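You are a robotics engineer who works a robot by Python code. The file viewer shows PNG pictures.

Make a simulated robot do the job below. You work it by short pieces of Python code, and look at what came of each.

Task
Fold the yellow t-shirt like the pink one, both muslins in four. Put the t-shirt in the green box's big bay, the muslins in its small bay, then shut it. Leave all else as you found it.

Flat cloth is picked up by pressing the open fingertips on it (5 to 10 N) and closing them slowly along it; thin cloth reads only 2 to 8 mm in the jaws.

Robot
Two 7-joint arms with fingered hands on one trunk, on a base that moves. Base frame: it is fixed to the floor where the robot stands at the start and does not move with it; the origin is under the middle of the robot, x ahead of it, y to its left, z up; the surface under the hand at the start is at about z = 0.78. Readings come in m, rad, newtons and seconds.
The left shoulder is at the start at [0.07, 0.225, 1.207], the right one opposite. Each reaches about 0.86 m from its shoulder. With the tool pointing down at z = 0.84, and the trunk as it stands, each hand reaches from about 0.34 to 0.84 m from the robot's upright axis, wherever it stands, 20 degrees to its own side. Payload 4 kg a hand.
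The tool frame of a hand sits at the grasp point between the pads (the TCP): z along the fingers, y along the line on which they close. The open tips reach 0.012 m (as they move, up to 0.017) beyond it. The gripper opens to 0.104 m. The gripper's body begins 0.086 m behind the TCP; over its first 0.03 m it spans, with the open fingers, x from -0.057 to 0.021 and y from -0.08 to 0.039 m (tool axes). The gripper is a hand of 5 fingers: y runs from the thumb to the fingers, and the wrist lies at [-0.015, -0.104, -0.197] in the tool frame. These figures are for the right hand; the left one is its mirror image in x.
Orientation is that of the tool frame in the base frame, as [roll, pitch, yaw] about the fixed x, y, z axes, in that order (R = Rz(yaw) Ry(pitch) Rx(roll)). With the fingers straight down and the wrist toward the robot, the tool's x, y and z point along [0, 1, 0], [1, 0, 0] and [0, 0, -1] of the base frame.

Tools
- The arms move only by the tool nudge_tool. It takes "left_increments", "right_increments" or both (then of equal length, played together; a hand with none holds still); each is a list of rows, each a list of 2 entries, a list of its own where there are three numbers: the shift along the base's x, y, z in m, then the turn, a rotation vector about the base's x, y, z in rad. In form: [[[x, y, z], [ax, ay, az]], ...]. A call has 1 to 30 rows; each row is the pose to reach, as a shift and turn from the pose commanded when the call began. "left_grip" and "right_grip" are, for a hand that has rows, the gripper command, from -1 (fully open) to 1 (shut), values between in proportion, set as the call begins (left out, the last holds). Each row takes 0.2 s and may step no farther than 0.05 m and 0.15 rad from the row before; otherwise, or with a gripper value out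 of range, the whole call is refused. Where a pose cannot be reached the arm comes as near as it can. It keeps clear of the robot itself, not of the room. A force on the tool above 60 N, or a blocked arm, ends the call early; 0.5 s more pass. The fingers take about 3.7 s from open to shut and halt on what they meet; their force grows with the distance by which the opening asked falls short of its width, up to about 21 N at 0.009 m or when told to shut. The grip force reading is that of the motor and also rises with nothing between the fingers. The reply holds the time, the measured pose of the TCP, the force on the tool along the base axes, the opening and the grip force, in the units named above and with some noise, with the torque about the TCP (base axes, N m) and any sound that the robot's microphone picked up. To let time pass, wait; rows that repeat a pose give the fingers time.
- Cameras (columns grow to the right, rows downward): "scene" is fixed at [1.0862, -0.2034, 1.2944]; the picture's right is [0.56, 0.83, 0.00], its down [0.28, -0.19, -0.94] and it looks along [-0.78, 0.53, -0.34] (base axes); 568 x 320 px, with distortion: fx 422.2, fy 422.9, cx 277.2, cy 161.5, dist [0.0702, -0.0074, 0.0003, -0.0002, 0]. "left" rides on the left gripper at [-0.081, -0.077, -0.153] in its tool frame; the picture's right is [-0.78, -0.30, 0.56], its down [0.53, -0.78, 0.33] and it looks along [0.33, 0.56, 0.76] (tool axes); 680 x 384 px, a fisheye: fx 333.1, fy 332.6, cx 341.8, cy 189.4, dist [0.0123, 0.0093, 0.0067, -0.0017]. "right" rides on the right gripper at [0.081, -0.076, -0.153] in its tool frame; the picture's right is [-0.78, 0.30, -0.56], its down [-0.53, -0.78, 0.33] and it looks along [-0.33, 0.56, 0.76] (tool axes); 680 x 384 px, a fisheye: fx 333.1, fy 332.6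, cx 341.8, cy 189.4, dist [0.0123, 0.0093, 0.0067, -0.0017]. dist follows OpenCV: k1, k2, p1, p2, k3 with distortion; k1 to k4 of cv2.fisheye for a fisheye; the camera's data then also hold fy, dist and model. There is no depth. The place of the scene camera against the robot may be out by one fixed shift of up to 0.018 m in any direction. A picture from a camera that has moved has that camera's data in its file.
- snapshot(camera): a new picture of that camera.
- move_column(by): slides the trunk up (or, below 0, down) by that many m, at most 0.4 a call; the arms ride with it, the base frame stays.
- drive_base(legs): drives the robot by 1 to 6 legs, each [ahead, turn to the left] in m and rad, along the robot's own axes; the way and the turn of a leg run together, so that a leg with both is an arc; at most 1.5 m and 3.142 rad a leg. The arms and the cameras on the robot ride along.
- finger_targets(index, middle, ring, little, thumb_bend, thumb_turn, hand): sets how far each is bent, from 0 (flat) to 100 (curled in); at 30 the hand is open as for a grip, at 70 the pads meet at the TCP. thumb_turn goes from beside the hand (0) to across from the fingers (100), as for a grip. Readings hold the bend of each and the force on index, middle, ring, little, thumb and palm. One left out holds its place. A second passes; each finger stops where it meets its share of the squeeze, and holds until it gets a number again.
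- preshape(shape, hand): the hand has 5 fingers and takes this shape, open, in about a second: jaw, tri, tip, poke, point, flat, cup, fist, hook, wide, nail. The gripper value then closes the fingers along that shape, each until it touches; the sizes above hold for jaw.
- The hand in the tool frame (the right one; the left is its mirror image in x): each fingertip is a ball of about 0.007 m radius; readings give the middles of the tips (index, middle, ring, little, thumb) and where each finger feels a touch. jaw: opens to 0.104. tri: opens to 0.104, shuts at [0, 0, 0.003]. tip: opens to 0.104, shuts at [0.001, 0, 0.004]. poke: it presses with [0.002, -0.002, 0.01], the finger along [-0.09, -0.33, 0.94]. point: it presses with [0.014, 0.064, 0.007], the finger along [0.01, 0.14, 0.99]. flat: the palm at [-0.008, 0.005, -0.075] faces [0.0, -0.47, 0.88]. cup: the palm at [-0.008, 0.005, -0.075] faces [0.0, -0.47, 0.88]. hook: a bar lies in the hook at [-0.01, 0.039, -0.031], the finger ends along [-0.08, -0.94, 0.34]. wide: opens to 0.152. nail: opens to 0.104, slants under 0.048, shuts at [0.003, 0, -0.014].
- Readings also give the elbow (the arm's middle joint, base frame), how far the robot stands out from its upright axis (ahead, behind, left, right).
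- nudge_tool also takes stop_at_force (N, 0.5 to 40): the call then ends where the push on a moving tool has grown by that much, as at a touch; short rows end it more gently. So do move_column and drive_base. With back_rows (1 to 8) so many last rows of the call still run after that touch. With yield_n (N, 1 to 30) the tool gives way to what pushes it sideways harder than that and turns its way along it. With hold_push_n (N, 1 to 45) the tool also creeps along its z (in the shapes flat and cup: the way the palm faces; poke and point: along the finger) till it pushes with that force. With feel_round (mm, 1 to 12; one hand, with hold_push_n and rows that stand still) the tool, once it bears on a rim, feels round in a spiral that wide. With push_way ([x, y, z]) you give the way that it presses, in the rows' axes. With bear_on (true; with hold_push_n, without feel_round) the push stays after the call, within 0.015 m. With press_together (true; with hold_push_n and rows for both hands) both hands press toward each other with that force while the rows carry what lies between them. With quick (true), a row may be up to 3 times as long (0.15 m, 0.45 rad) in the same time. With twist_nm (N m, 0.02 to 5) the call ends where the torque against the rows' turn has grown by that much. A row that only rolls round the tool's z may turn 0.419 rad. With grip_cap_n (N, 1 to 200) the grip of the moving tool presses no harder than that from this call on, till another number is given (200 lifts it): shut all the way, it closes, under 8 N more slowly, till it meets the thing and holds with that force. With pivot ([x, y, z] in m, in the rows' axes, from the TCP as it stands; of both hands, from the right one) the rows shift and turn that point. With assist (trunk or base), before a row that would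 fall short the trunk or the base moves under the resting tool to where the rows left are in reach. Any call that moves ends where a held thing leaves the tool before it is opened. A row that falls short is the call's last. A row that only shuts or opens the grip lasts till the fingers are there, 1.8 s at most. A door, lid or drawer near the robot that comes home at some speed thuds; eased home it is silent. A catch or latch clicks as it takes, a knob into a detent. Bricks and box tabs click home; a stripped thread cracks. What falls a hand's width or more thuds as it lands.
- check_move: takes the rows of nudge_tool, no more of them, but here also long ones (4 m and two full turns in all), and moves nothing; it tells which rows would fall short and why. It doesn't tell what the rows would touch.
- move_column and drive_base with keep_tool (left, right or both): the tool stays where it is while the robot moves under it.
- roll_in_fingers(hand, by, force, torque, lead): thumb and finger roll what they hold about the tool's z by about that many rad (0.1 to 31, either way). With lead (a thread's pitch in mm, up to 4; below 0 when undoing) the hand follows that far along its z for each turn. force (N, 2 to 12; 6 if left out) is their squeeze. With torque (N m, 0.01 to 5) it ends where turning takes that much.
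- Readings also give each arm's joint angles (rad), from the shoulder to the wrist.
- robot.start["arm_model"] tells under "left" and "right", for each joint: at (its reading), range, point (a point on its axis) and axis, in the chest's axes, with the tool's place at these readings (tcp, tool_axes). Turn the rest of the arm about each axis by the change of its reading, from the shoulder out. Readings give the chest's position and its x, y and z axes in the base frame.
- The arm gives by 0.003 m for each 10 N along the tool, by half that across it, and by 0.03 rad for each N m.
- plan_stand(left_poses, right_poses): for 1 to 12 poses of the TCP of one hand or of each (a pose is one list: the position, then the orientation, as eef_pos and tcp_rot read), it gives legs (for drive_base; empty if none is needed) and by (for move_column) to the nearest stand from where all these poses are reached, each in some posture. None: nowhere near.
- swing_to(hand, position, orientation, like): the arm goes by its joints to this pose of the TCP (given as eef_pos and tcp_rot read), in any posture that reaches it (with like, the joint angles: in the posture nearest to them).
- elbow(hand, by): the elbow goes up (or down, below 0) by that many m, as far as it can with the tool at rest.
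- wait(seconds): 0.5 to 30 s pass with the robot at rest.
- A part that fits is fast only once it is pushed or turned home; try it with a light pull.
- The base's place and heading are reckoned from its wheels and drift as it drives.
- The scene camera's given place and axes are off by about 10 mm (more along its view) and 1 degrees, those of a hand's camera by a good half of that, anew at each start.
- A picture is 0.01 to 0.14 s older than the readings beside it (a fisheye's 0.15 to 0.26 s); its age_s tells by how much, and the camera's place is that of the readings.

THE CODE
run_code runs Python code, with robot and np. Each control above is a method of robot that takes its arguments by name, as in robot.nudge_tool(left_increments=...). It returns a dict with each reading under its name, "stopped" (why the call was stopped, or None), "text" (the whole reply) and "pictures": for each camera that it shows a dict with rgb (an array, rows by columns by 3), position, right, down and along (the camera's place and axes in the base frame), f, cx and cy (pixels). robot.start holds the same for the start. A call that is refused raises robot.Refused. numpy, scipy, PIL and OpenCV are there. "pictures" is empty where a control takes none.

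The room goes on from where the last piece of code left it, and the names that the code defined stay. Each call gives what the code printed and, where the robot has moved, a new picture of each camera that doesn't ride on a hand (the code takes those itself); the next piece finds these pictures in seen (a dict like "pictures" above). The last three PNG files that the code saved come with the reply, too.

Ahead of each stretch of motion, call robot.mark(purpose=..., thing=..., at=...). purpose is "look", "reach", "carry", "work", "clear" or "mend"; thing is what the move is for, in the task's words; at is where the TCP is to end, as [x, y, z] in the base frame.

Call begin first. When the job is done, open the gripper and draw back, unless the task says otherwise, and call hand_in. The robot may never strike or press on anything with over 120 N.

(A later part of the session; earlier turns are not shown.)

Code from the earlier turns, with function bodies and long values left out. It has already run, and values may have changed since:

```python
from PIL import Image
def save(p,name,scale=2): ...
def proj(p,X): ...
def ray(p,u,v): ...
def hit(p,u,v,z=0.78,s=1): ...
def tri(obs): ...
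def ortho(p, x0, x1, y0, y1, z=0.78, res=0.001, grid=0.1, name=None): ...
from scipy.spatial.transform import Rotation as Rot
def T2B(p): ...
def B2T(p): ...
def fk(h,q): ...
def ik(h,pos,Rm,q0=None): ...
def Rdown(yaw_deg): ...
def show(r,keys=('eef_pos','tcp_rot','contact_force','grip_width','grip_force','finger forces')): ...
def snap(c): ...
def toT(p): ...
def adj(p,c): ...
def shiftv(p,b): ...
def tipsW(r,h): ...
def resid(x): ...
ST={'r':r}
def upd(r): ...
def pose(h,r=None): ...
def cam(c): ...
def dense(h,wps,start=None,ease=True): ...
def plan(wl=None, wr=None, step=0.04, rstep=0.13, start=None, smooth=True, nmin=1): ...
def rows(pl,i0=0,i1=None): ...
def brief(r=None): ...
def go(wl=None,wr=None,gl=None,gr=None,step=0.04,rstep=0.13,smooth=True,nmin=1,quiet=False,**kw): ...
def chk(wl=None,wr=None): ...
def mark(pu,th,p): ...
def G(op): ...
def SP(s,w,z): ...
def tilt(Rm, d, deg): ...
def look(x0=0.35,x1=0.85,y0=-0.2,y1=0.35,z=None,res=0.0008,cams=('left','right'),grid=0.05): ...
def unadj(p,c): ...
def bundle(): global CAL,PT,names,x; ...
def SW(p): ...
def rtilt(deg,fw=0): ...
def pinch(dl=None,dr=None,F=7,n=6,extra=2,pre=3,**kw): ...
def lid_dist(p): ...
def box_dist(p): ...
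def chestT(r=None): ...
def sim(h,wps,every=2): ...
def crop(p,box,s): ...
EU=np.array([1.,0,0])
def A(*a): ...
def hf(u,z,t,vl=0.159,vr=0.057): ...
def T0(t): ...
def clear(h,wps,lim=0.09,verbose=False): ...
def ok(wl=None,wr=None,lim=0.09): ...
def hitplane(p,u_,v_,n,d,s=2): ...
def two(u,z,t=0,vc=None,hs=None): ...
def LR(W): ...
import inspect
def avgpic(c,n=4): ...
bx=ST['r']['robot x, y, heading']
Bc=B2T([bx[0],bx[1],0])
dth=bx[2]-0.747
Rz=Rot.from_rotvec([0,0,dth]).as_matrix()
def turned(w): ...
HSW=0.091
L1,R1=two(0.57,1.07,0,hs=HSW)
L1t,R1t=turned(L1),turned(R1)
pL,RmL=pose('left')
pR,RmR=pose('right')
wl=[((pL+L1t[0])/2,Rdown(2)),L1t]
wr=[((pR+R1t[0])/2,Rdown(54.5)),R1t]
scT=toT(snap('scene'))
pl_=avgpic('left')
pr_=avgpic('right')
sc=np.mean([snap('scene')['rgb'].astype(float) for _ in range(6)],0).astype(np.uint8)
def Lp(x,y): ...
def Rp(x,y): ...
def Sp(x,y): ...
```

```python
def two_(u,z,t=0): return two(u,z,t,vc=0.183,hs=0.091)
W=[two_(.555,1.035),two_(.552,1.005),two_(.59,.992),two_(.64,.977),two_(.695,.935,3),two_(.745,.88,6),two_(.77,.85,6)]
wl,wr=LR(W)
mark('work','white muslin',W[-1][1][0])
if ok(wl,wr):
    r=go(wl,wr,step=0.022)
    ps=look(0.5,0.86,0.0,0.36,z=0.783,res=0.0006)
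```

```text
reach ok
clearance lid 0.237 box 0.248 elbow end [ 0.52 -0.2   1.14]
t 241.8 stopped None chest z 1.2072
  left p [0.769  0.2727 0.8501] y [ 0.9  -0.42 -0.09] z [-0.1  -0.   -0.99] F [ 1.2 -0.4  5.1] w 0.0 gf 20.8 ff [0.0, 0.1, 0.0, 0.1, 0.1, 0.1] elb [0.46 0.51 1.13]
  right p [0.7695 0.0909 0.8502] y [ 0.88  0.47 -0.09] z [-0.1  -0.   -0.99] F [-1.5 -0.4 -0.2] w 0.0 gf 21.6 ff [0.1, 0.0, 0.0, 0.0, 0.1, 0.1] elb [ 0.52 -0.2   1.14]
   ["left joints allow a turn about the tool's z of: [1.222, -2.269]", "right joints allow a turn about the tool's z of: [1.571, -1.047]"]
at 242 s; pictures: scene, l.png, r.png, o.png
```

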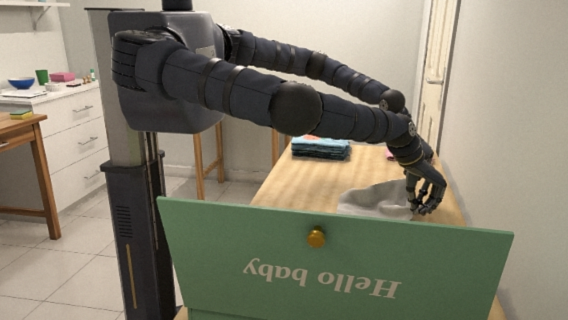

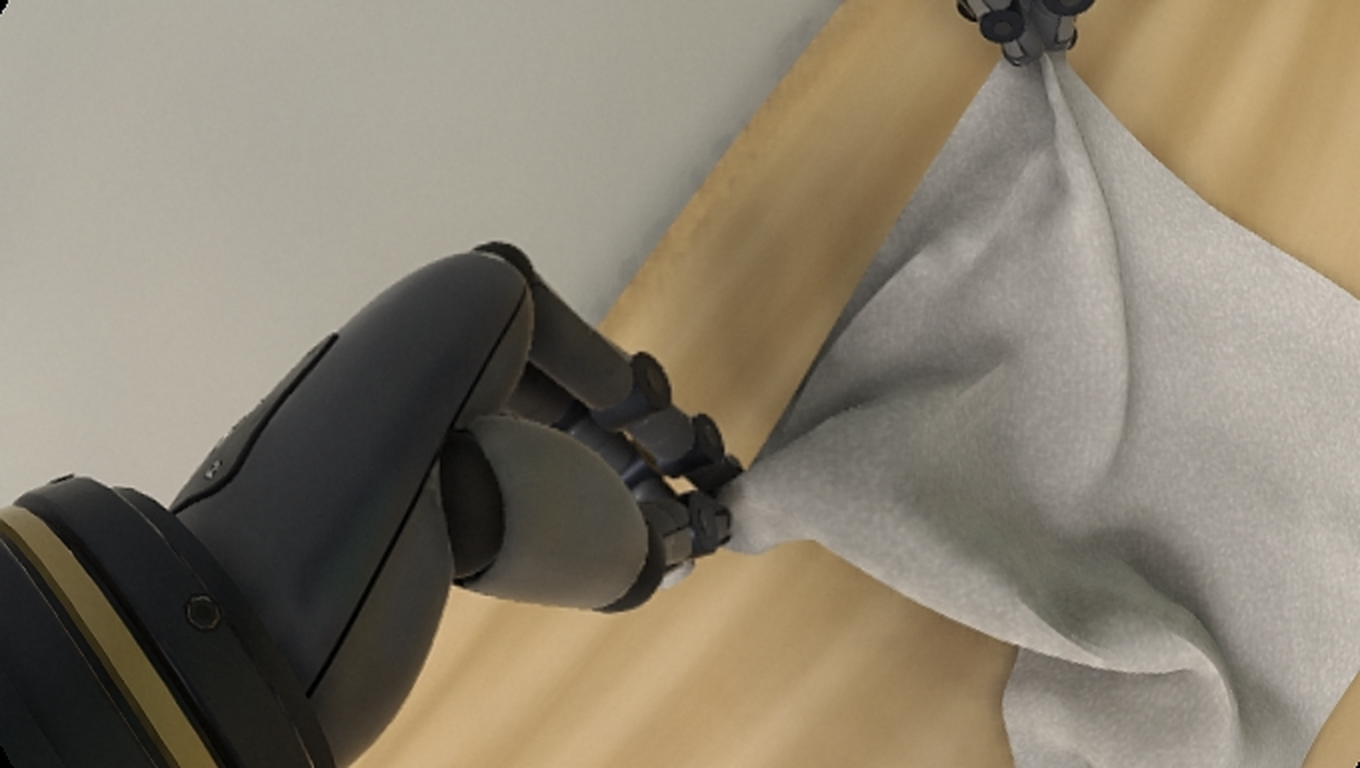

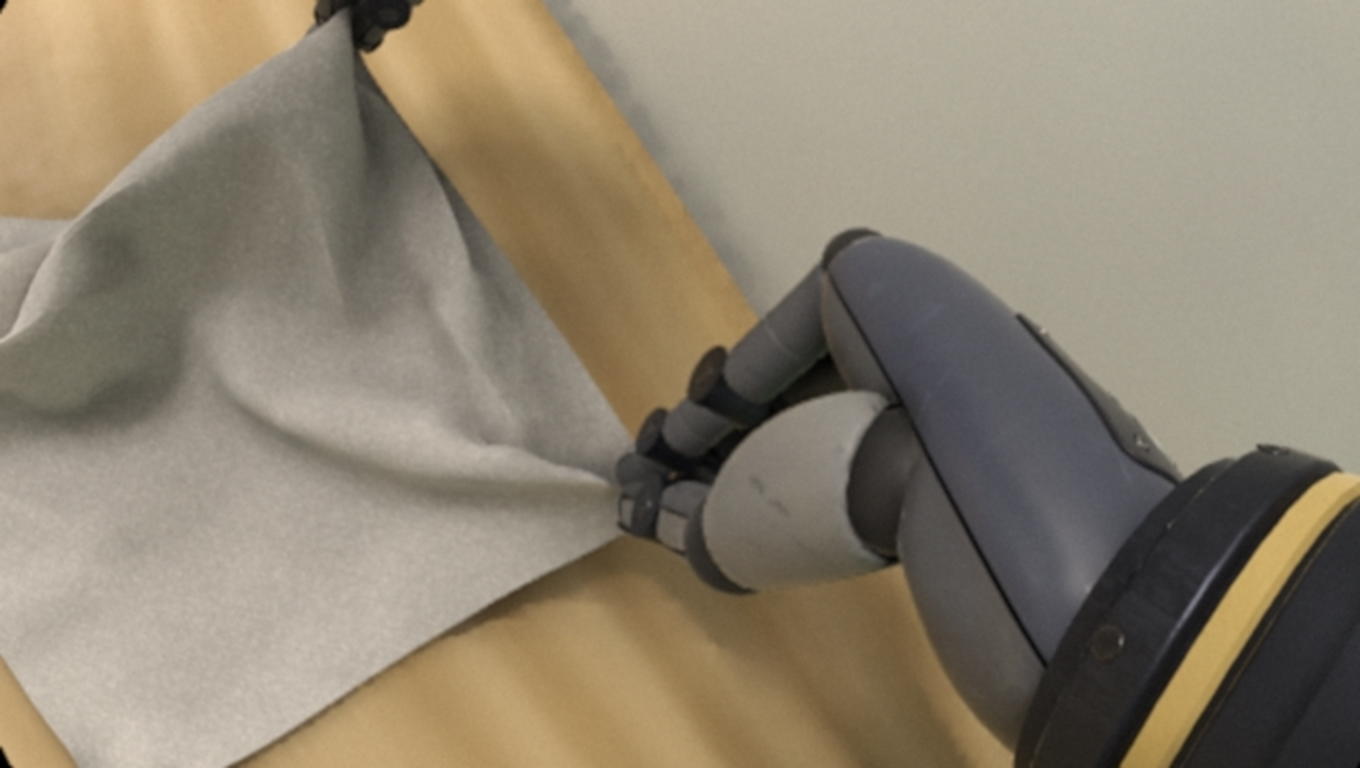

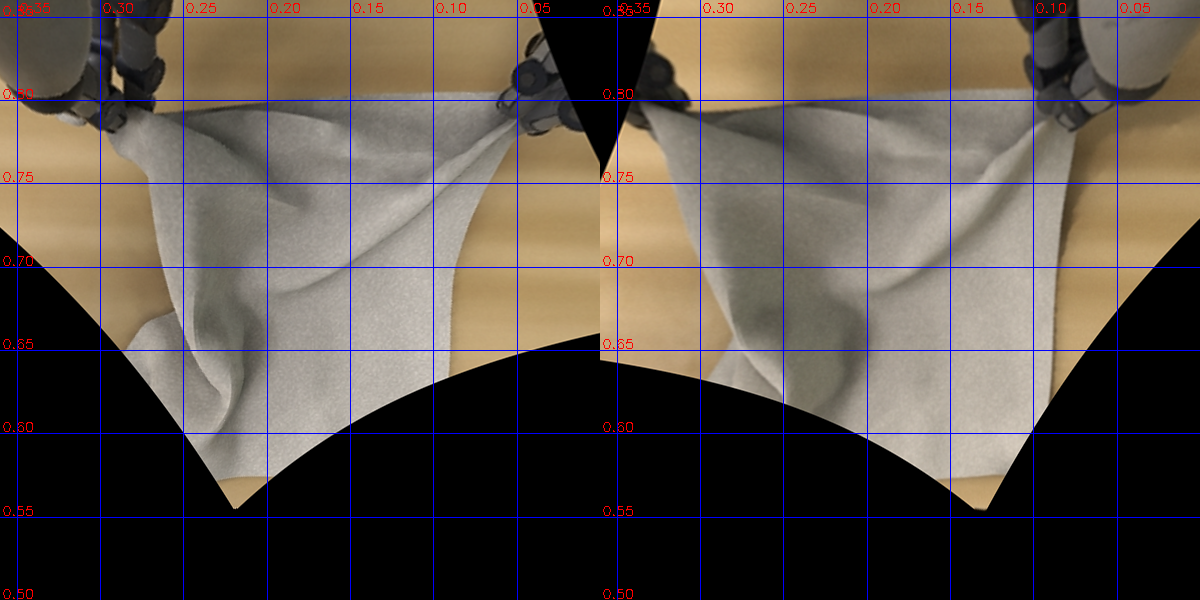

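```python
sc=np.mean([snap('scene')['rgb'].astype(float) for _ in range(6)],0).astype(np.uint8)
Image.fromarray(sc[160:230,325:455]).resize((1300,700),Image.BICUBIC).save('s.png')
pl_=avgpic('left'); pr_=avgpic('right')
Image.fromarray(pl_['rgb'][160:384,320:680]).resize((1440,896),Image.BICUBIC).save('l.png')
for q in [A(0.573,0.33,0.782),A(0.573,0.09,0.782),A(0.65,0.33,0.782),A(0.7,0.33,0.782),A(0.65,0.285,0.782),A(0.769,0.273,0.84)]:
    print(q,(np.ravel(proj(scT,q[None]))-[325,160])*10)
print(tri([(pl_,1205,665,2),(pr_,10,340,2)]))
```

```text
[0.573 0.33  0.782] [144.5382 241.5833]
[0.573 0.09  0.782] [ 59.1689 598.7338]
[0.65  0.33  0.782] [399.3727 264.4297]
[0.7   0.33  0.782] [569.0462 279.6925]
[0.65  0.285 0.782] [393.8041 323.4937]
[0.769 0.273 0.84 ] [840.8142 191.8777]
(array([0.6315, 0.2262, 0.8224]), [0.000525601333445403, 0.0005256013334454206])
at 242 s; pictures: s.png, l.png
```

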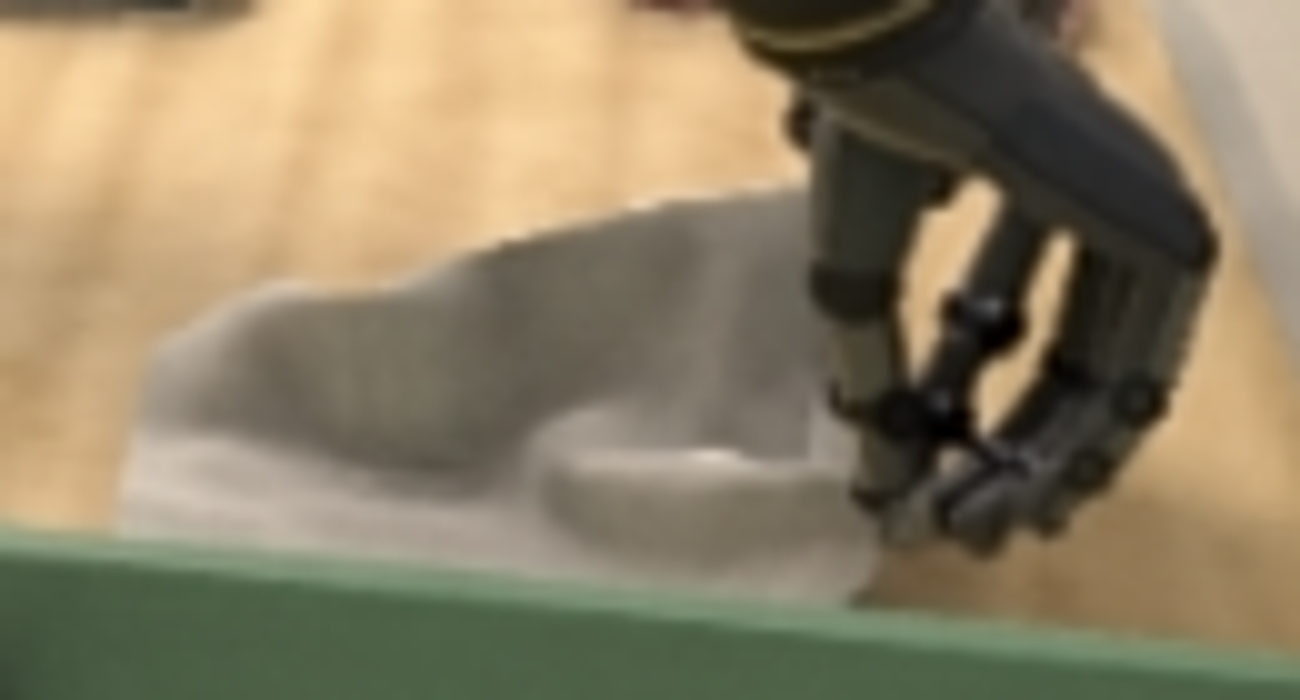

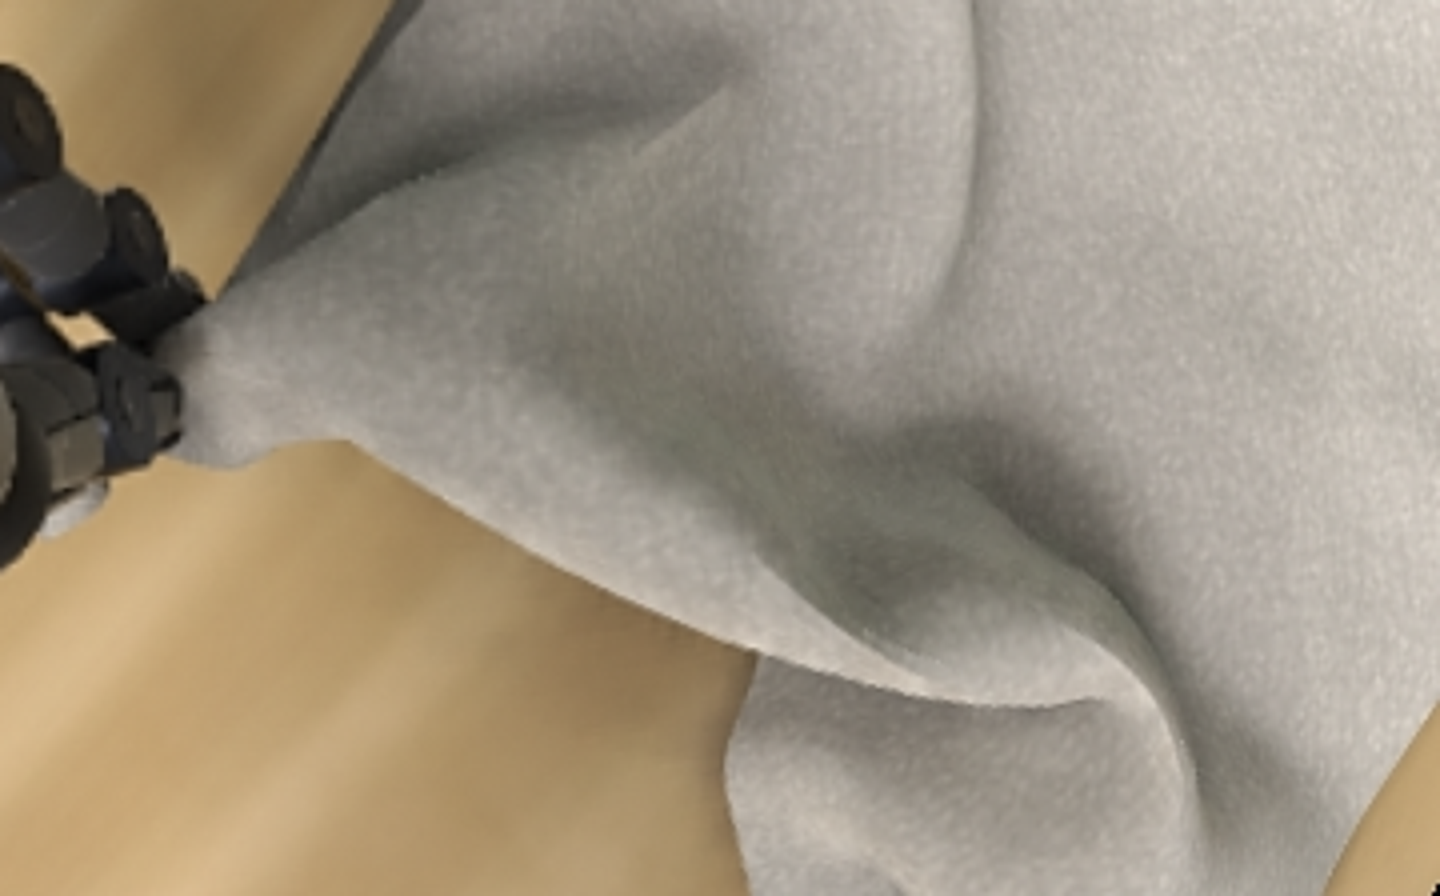

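```python
def tw(u,z,t,yl=-25,yr=28,vc=0.2,hs=0.092):
    f=lambda y: tilt(Rdown(y),EU,t) if t else Rdown(y)
    return (A(u,vc+hs,z),f(yl)),(A(u,vc-hs,z),f(yr))
W=[tw(.755,.905,-10,-32,29,0.19),tw(.715,.97,-24,-38,30),tw(.67,1.02,-32,-42,30)]
wl,wr=LR(W); print(ok(wl,wr))
W2=W+[tw(.69,1.0,-32,-42,30),tw(.74,.965,-32,-42,30),tw(.80,.905,-28,-40,30),tw(.83,.86,-22,-38,30)]
wl,wr=LR(W2); print(ok(wl,wr))
```

```text
reach ok
clearance lid 0.217 box 0.249 elbow end [ 0.5  -0.27  1.17]
True
reach ok
clearance lid 0.214 box 0.221 elbow end [ 0.51 -0.2   1.12]
True
at 242 s; pictures: scene
```

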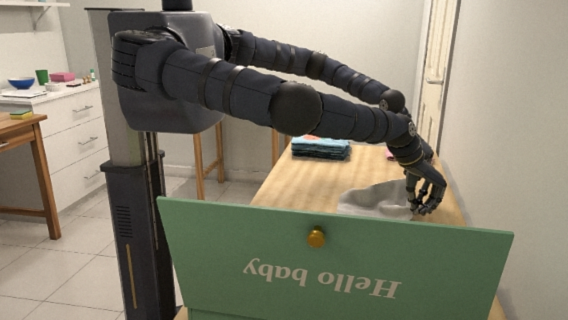

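```python
wl,wr=LR(W)
mark('mend','white muslin',W[-1][1][0])
r=go(wl,wr,step=0.025)
ps=look(0.5,0.86,0.0,0.4,z=0.783,res=0.0006)
sc=np.mean([snap('scene')['rgb'].astype(float) for _ in range(4)],0).astype(np.uint8)
Image.fromarray(sc[100:230,310:440]).resize((1040,1040),Image.BICUBIC).save('o.png')
```

```text
t 244.9 stopped None chest z 1.2073
  left p [0.6709 0.2922 1.0198] y [ 0.63 -0.67  0.39] z [ 0.53  0.   -0.85] F [-2.1 -2.   2.3] w 0.0 gf 21.1 ff [0.0, 0.0, 0.0, 0.0, 0.0, 0.0] elb [0.33 0.62 1.17]
  right p [0.6707 0.1081 1.0199] y [0.74 0.5  0.46] z [ 0.53  0.   -0.85] F [ 0.1  0.1 -0.8] w 0.0 gf 20.7 ff [0.0, 0.0, 0.0, 0.0, 0.0, 0.1] elb [ 0.5  -0.27  1.19]
   ["left joints allow a turn about the tool's z of: [4.189, -1.571]", "right joints allow a turn about the tool's z of: [0.873, -1.047]"]
at 248 s; pictures: scene, l.png, r.png, o.png
```

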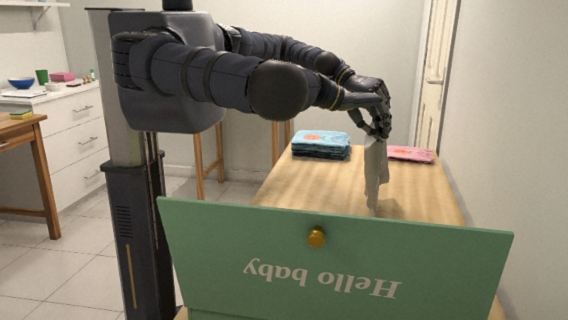

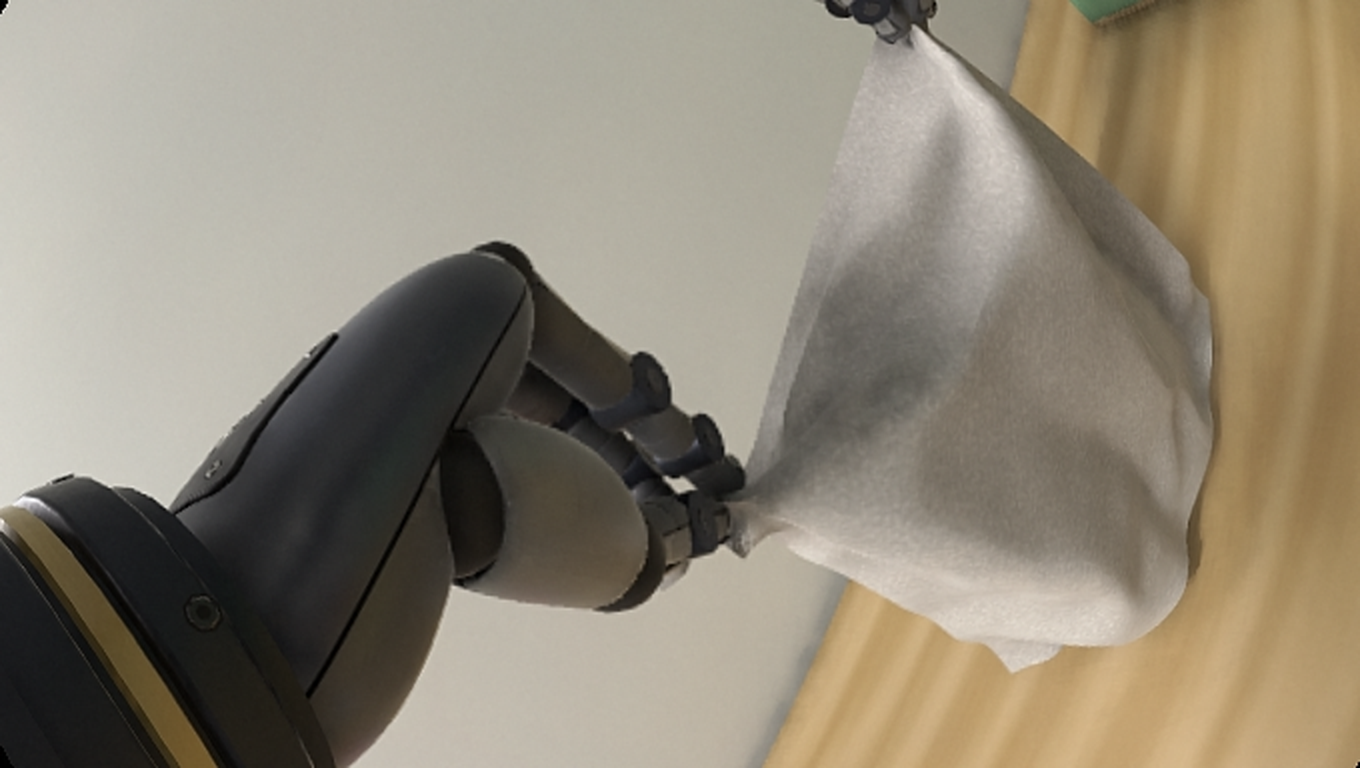

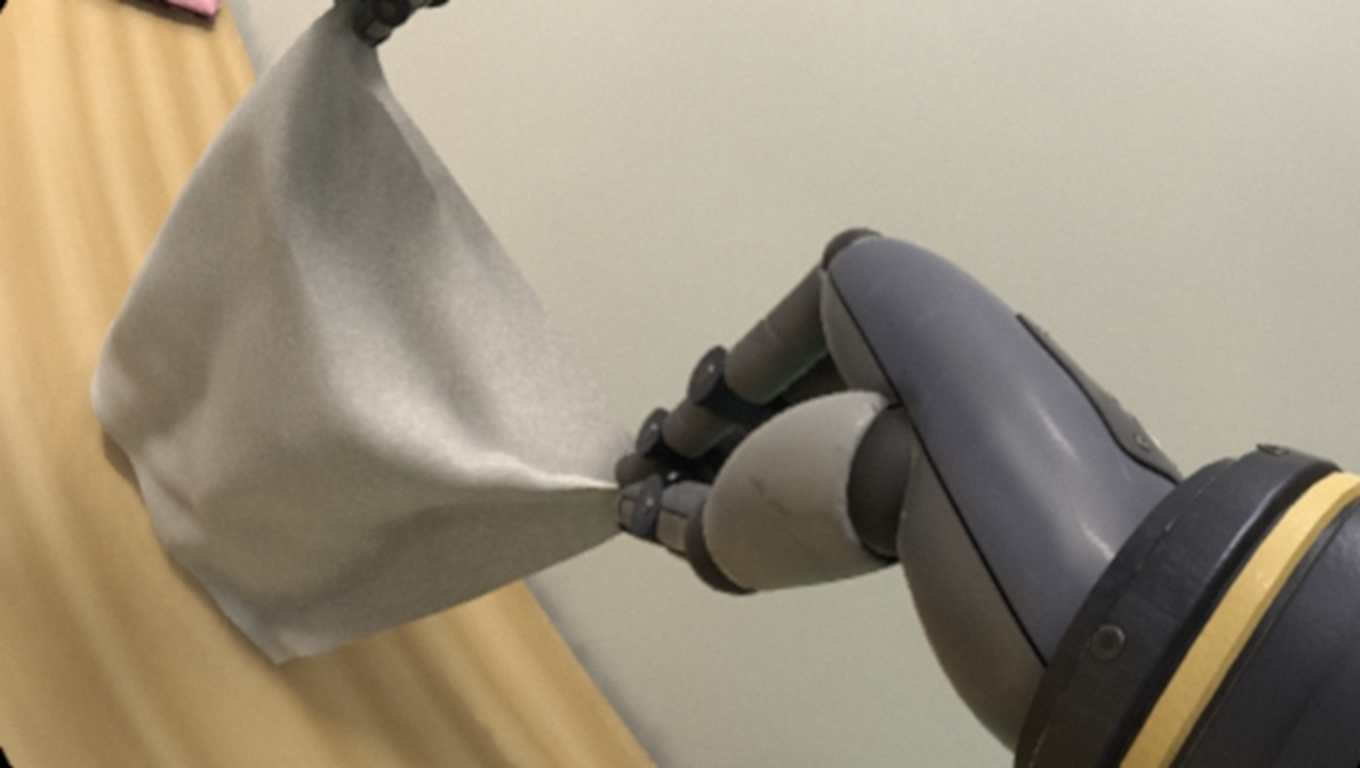

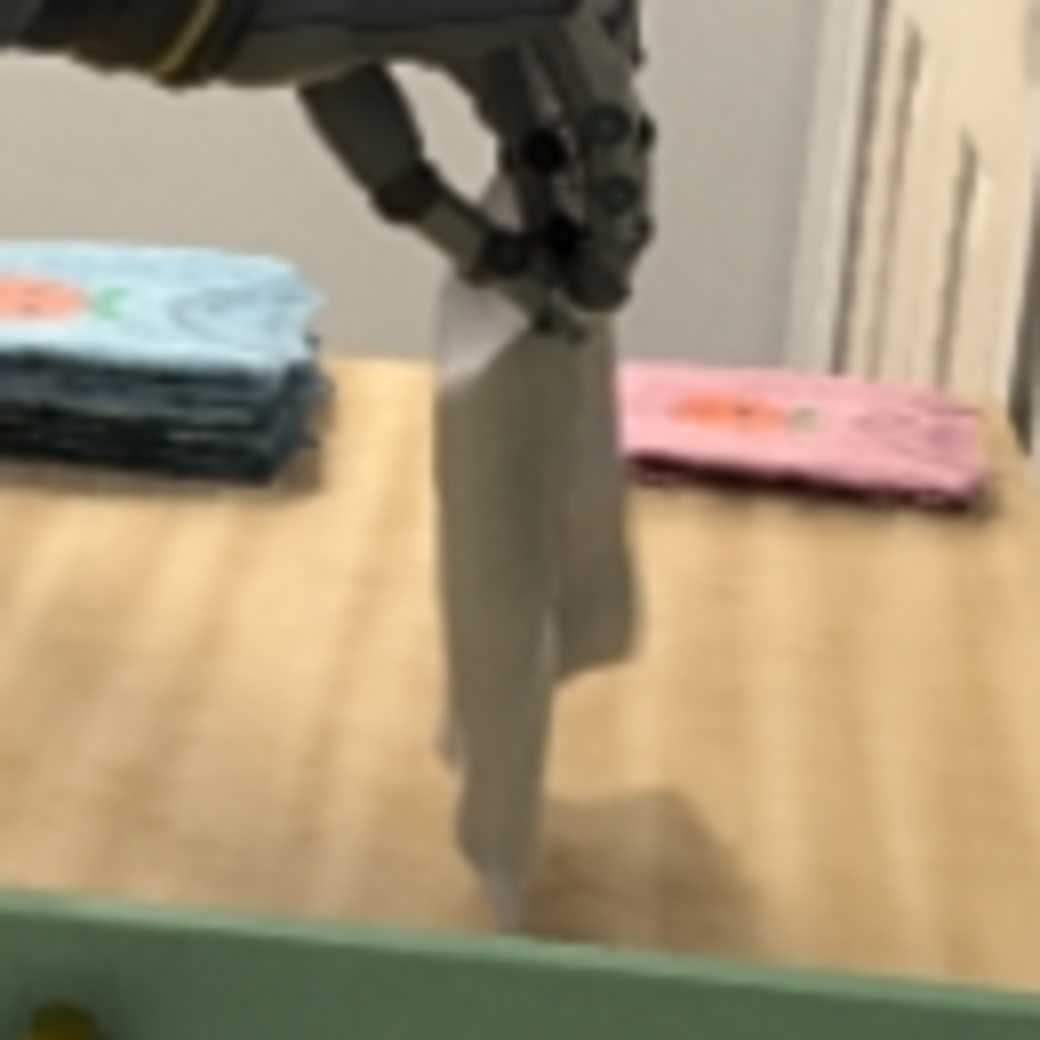

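```python
pl_=avgpic('left'); pr_=avgpic('right')
def Sp8(x,y): return (scT,310+(x+.5)/8-.5,100+(y+.5)/8-.5,1)
print('LB',tri([(pl_,1010,672,2),Sp8(636,655)]))
print('RB',tri([(pl_,1208,300,2),(pr_,278,663,2)]), tri([(pl_,1190,265,2),(pr_,278,663,2)]))
print('belly',tri([(pl_,1186,575,2),(pr_,128,455,2)]), tri([(pl_,1140,636,2),(pr_,92,390,2)]))
print('kink',tri([(pl_,745,557,2),(pr_,335,5,2)]))
Image.fromarray(pl_['rgb'][200:350,310:610]).resize((1500,750),Image.BICUBIC).save('l.png')
```

```text
LB (array([0.716 , 0.3251, 0.8048]), [0.003391672170076591, 0.003391672170076698])
RB (array([0.6688, 0.1166, 0.7999]), [0.004992241049428271, 0.004992241049428253]) (array([0.6559, 0.1183, 0.8333]), [0.000848899564478703, 0.0008488995644788683])
belly (array([0.6695, 0.248 , 0.758 ]), [0.008054040837792967, 0.008054040837792986]) (array([0.6683, 0.285 , 0.7686]), [0.0005131644515195506, 0.000513164451519774])
kink (array([0.6669, 0.3041, 1.0028]), [0.004262230654933902, 0.004262230654934232])
at 248 s; pictures: l.png
```

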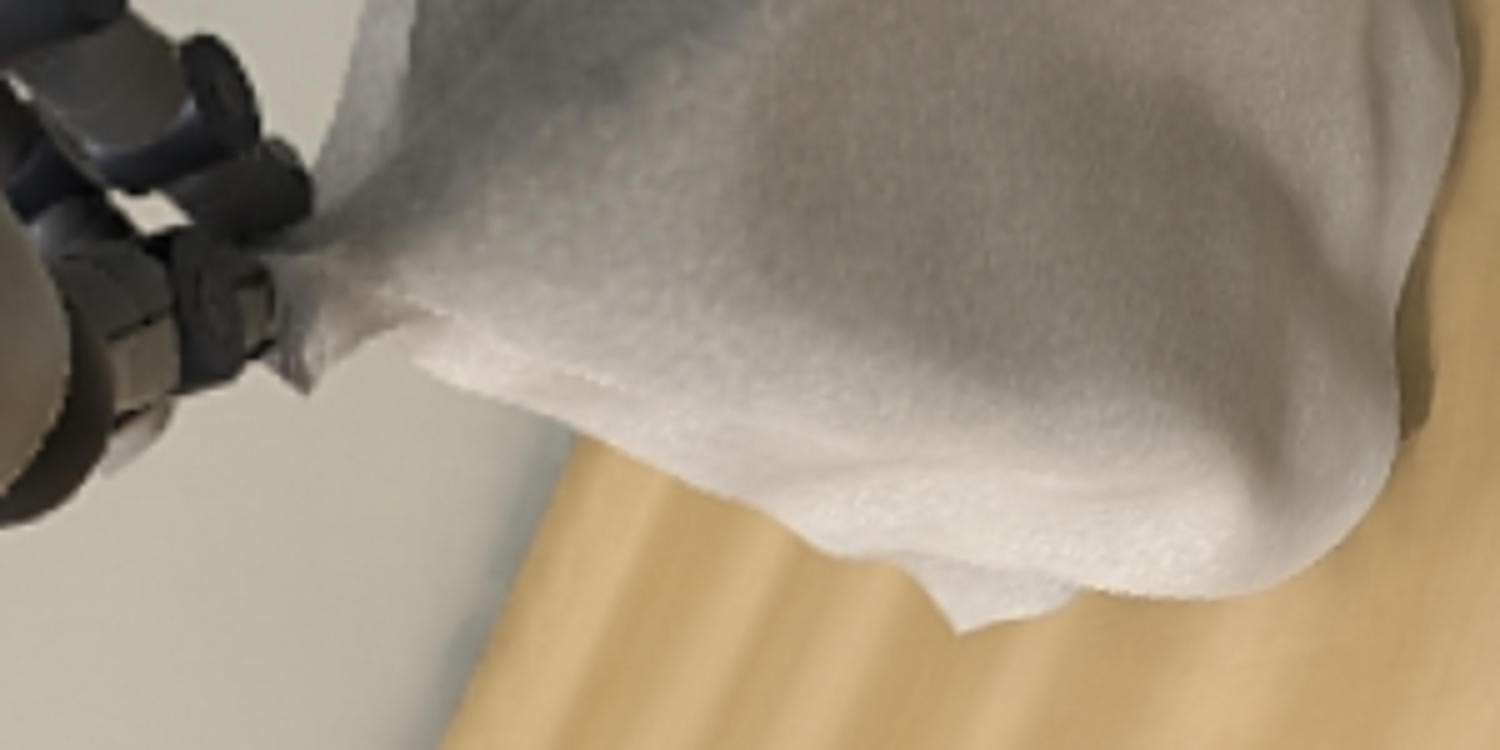

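```python
Y=dict(yl=-40,yr=30)
W=[tw(.69,1.045,-22,**Y),tw(.72,1.045,-10,**Y),tw(.715,1.018,-2,**Y),tw(.675,1.002,5,**Y),tw(.625,.975,10,**Y),tw(.575,.93,15,**Y),tw(.54,.88,20,**Y)]
wl,wr=LR(W)
mark('work','white muslin',W[-1][1][0])
if ok(wl,wr):
    r=go(wl,wr,step=0.02)
    ps=look(0.48,0.84,0.02,0.38,z=0.783,res=0.0006)
```

```text
reach ok
clearance lid 0.206 box 0.259 elbow end [ 0.5  -0.26  1.14]
t 251.5 stopped None chest z 1.2068
  left p [0.5395 0.292  0.8803] y [ 0.72 -0.64 -0.26] z [-0.34 -0.   -0.94] F [0.9 1.3 2.5] w 0.0 gf 21.1 ff [0.1, 0.0, 0.0, 0.0, 0.0, 0.1] elb [0.36 0.61 1.16]
  right p [0.539  0.1086 0.8797] y [ 0.82  0.5  -0.29] z [-0.34 -0.   -0.94] F [-1.7 -1.4  0.7] w 0.0 gf 21.3 ff [0.0, 0.0, 0.0, 0.0, 0.1, 0.0] elb [ 0.5  -0.26  1.15]
   ["left joints allow a turn about the tool's z of: [3.142, -2.618]", "right joints allow a turn about the tool's z of: [2.269, -3.491]"]
at 252 s; pictures: scene, l.png, r.png, o.png
```

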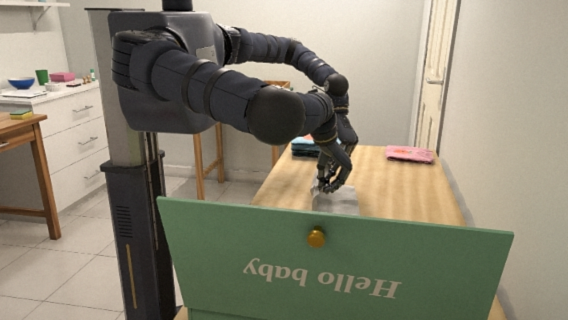

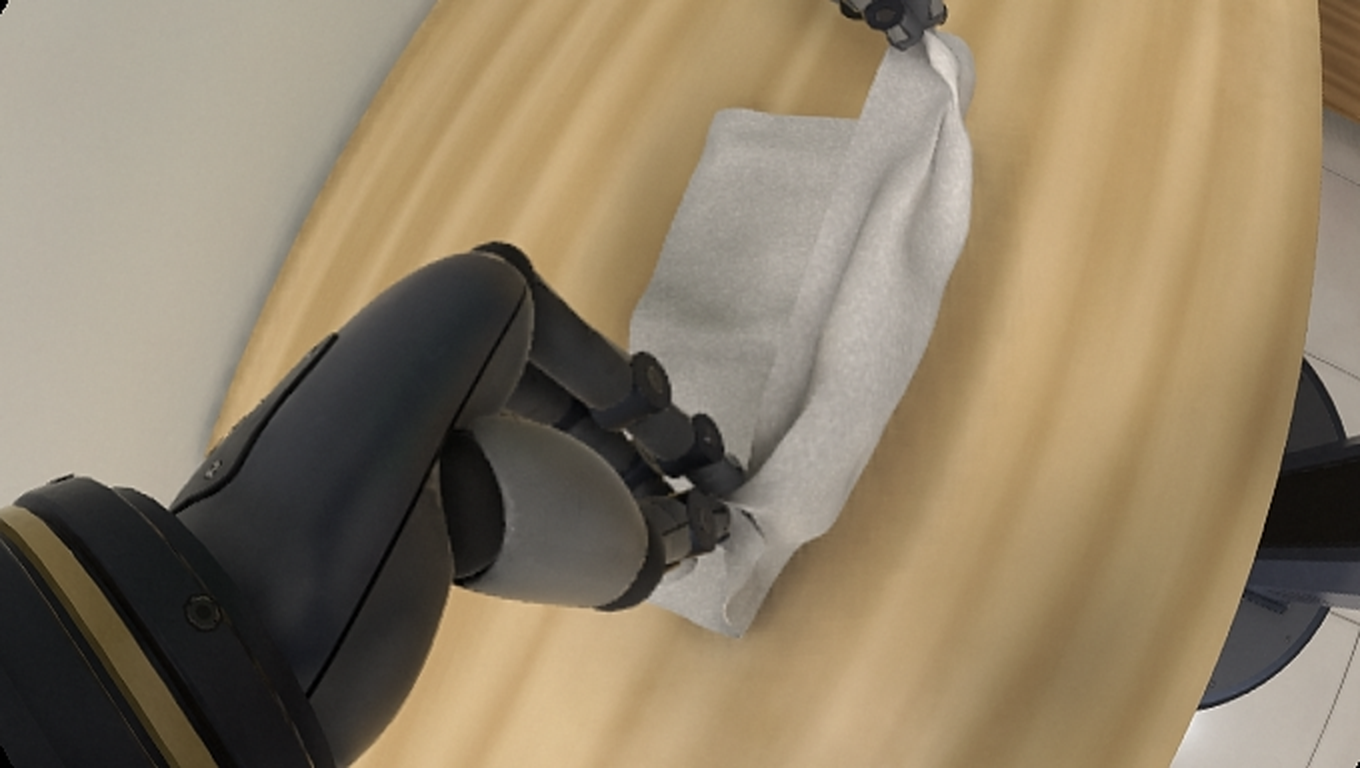

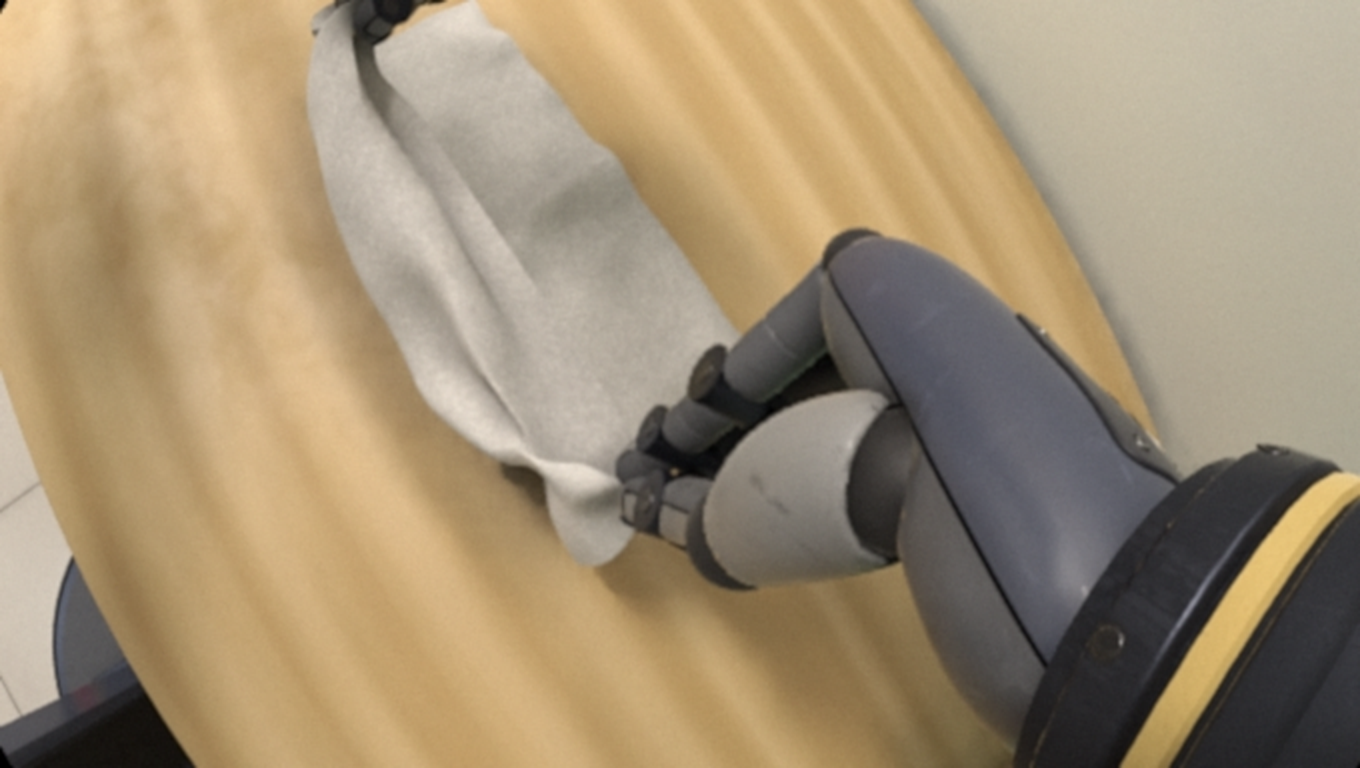

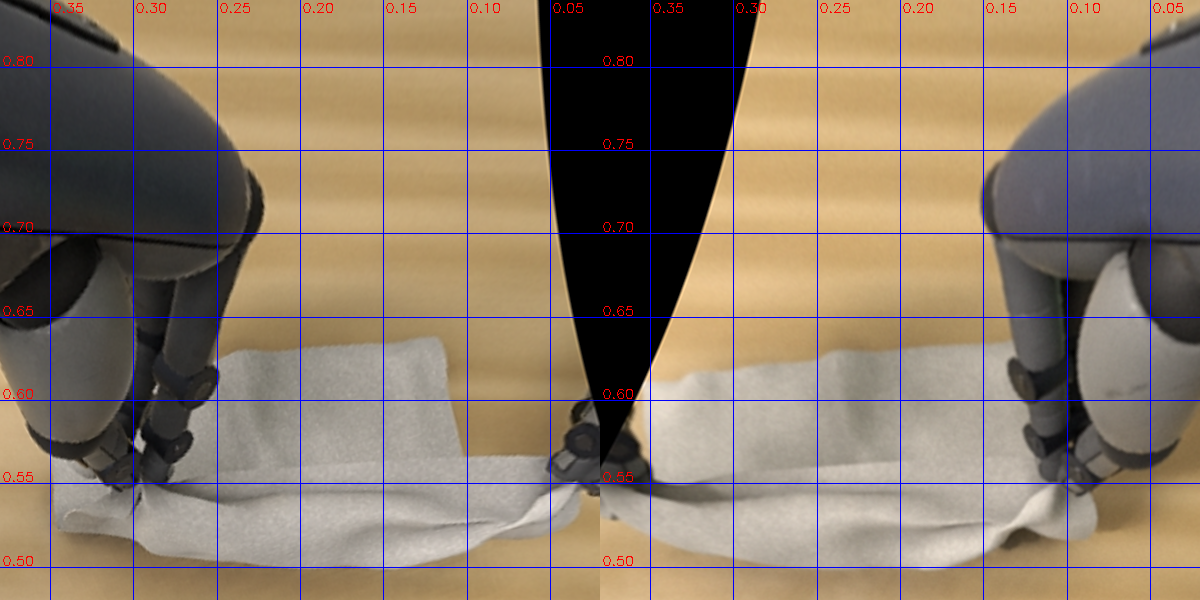

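```python
def tw2(c,z,t,ang,yl=-36,yr=30,hs=0.092):
    a=np.radians(ang); eu=np.array([np.cos(a),np.sin(a),0]); ev=np.array([-np.sin(a),np.cos(a),0])
    f=lambda y: tilt(Rdown(y+ang),eu,t) if t else Rdown(y+ang)
    c3=A(c[0],c[1],z)
    return (c3+hs*ev,f(yl)),(c3-hs*ev,f(yr))
W=[tw2((0.558,0.213),0.868,9,3,-39),tw2((0.582,0.227),0.838,-4,6.4)]
wl,wr=LR(W)
if ok(wl,wr):
    r=go(wl,wr,step=0.015)
    ps=look(0.44,0.72,0.06,0.42,z=0.783,res=0.0006)
```

```text
reach ok
clearance lid 0.210 box 0.218 elbow end [ 0.5  -0.24  1.11]
t 253.4 stopped None chest z 1.2076
  left p [0.5723 0.3182 0.8379] y [ 0.87 -0.49  0.05] z [ 0.07  0.01 -1.  ] F [ 0.9 -0.3  3.4] w 0.0 gf 21.3 ff [0.0, 0.0, 0.1, 0.1, 0.0, 0.0] elb [0.32 0.62 1.14]
  right p [0.5927 0.1354 0.8387] y [0.8  0.6  0.06] z [ 0.06  0.01 -1.  ] F [-1.4  0.1  0.1] w 0.0 gf 20.9 ff [0.0, 0.1, 0.0, 0.1, 0.0, 0.1] elb [ 0.5  -0.24  1.11]
   ["left joints allow a turn about the tool's z of: [0.349, -2.094]", "right joints allow a turn about the tool's z of: [2.094, -0.698]"]
at 253 s; pictures: scene, l.png, r.png, o.png
```

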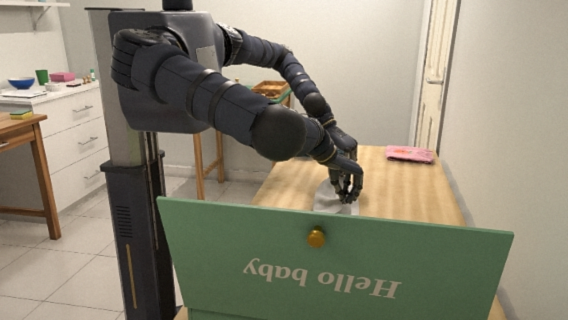

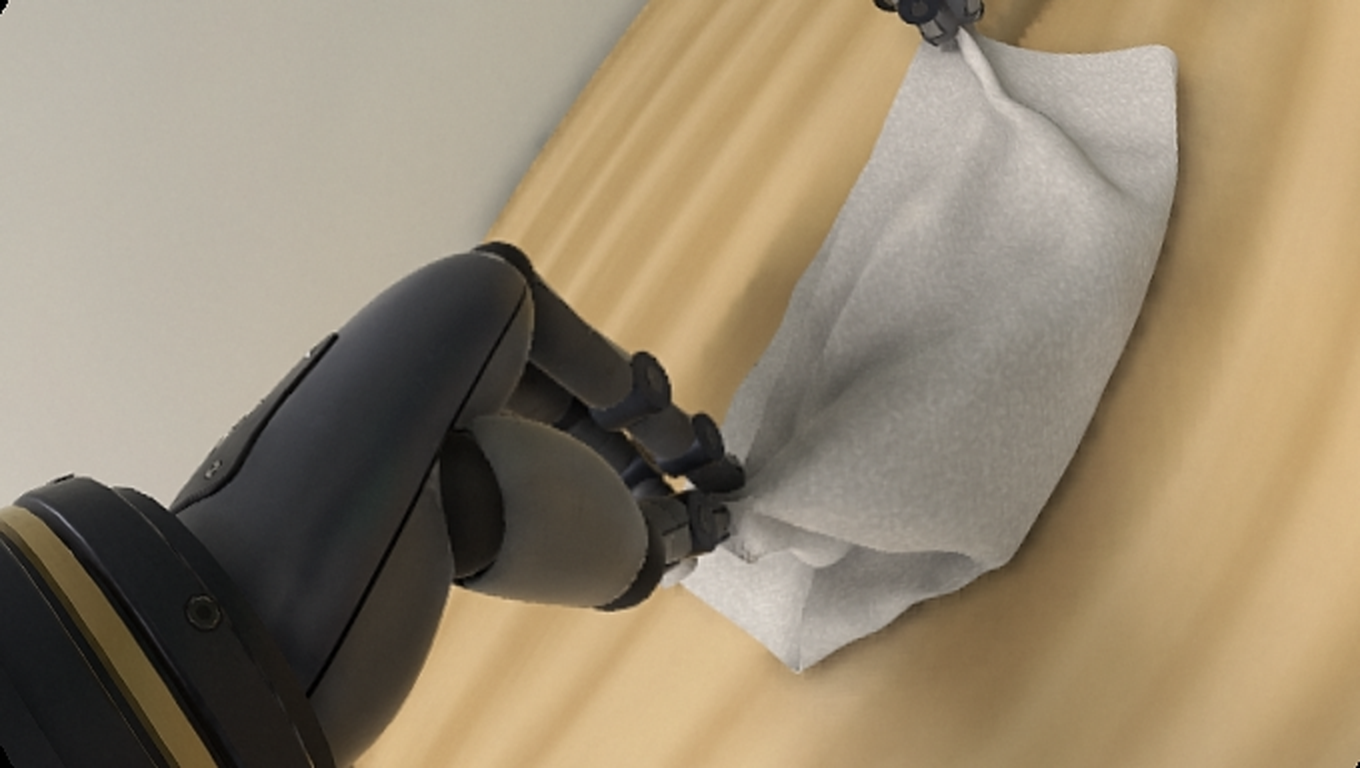

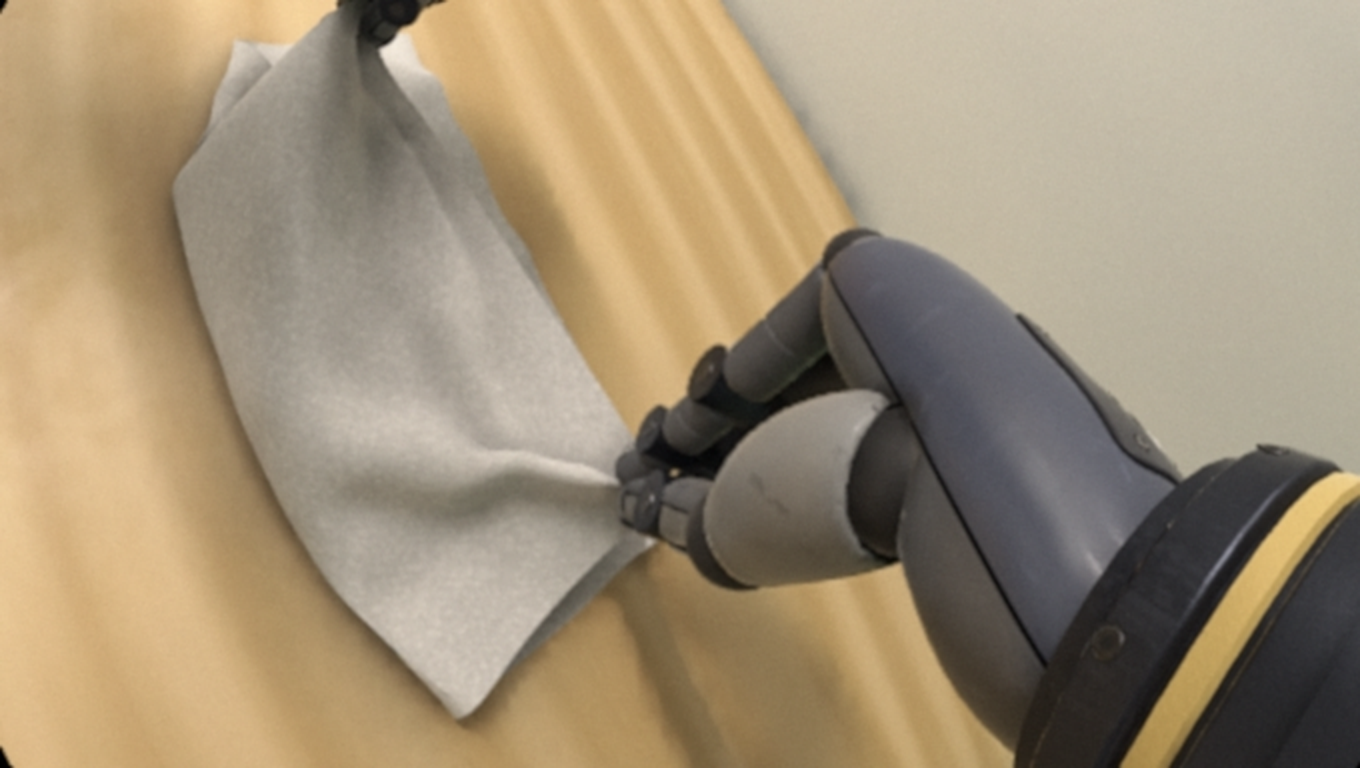

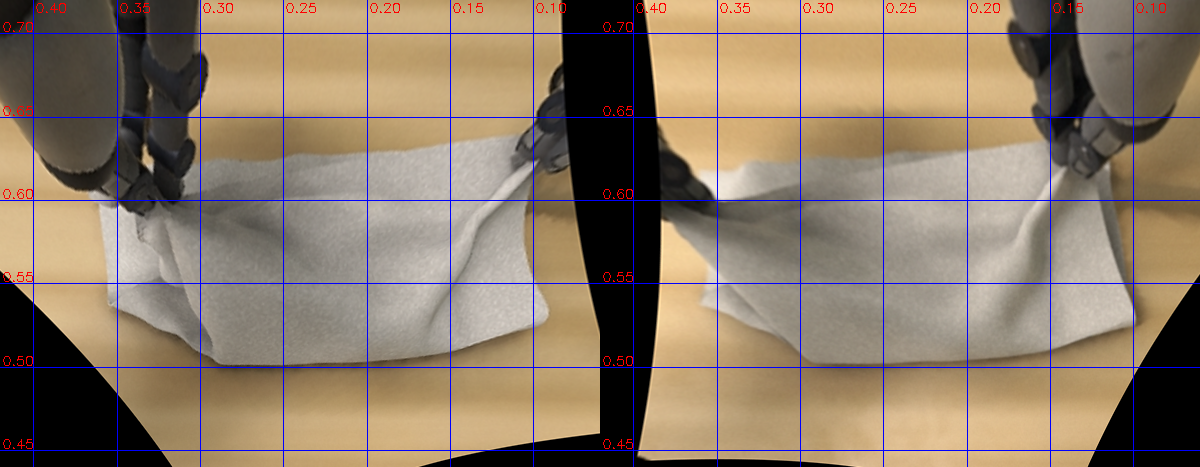

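```python
pl_=avgpic('left',6); pr_=avgpic('right',4)
im=pl_['rgb'][215:350,315:525].astype(float); im=np.clip((im-60)*1.6,0,255).astype(np.uint8)
Image.fromarray(im).resize((1470,945),Image.BICUBIC).save('l.png')
Image.fromarray(pr_['rgb'][0:130,70:250]).resize((1260,910),Image.BICUBIC).save('r.png')
print(tri([(pl_,799,671,2),(pr_,235,42,2)]))
print(tri([(pl_,1005,563,2),(pr_,173,190,2)]))
print(hit(pr_,410,33,0.782,2),hit(pl_,682,587,0.782,2))
```

```text
(array([0.5353, 0.3522, 0.7889]), [0.00037619300515163154, 0.0003761930051517772])
(array([0.5019, 0.2886, 0.7858]), [0.0004170575995542123, 0.0004170575995542738])
[0.6195 0.3617 0.782 ] [0.5959 0.3618 0.782 ]
at 253 s; pictures: l.png, r.png
```

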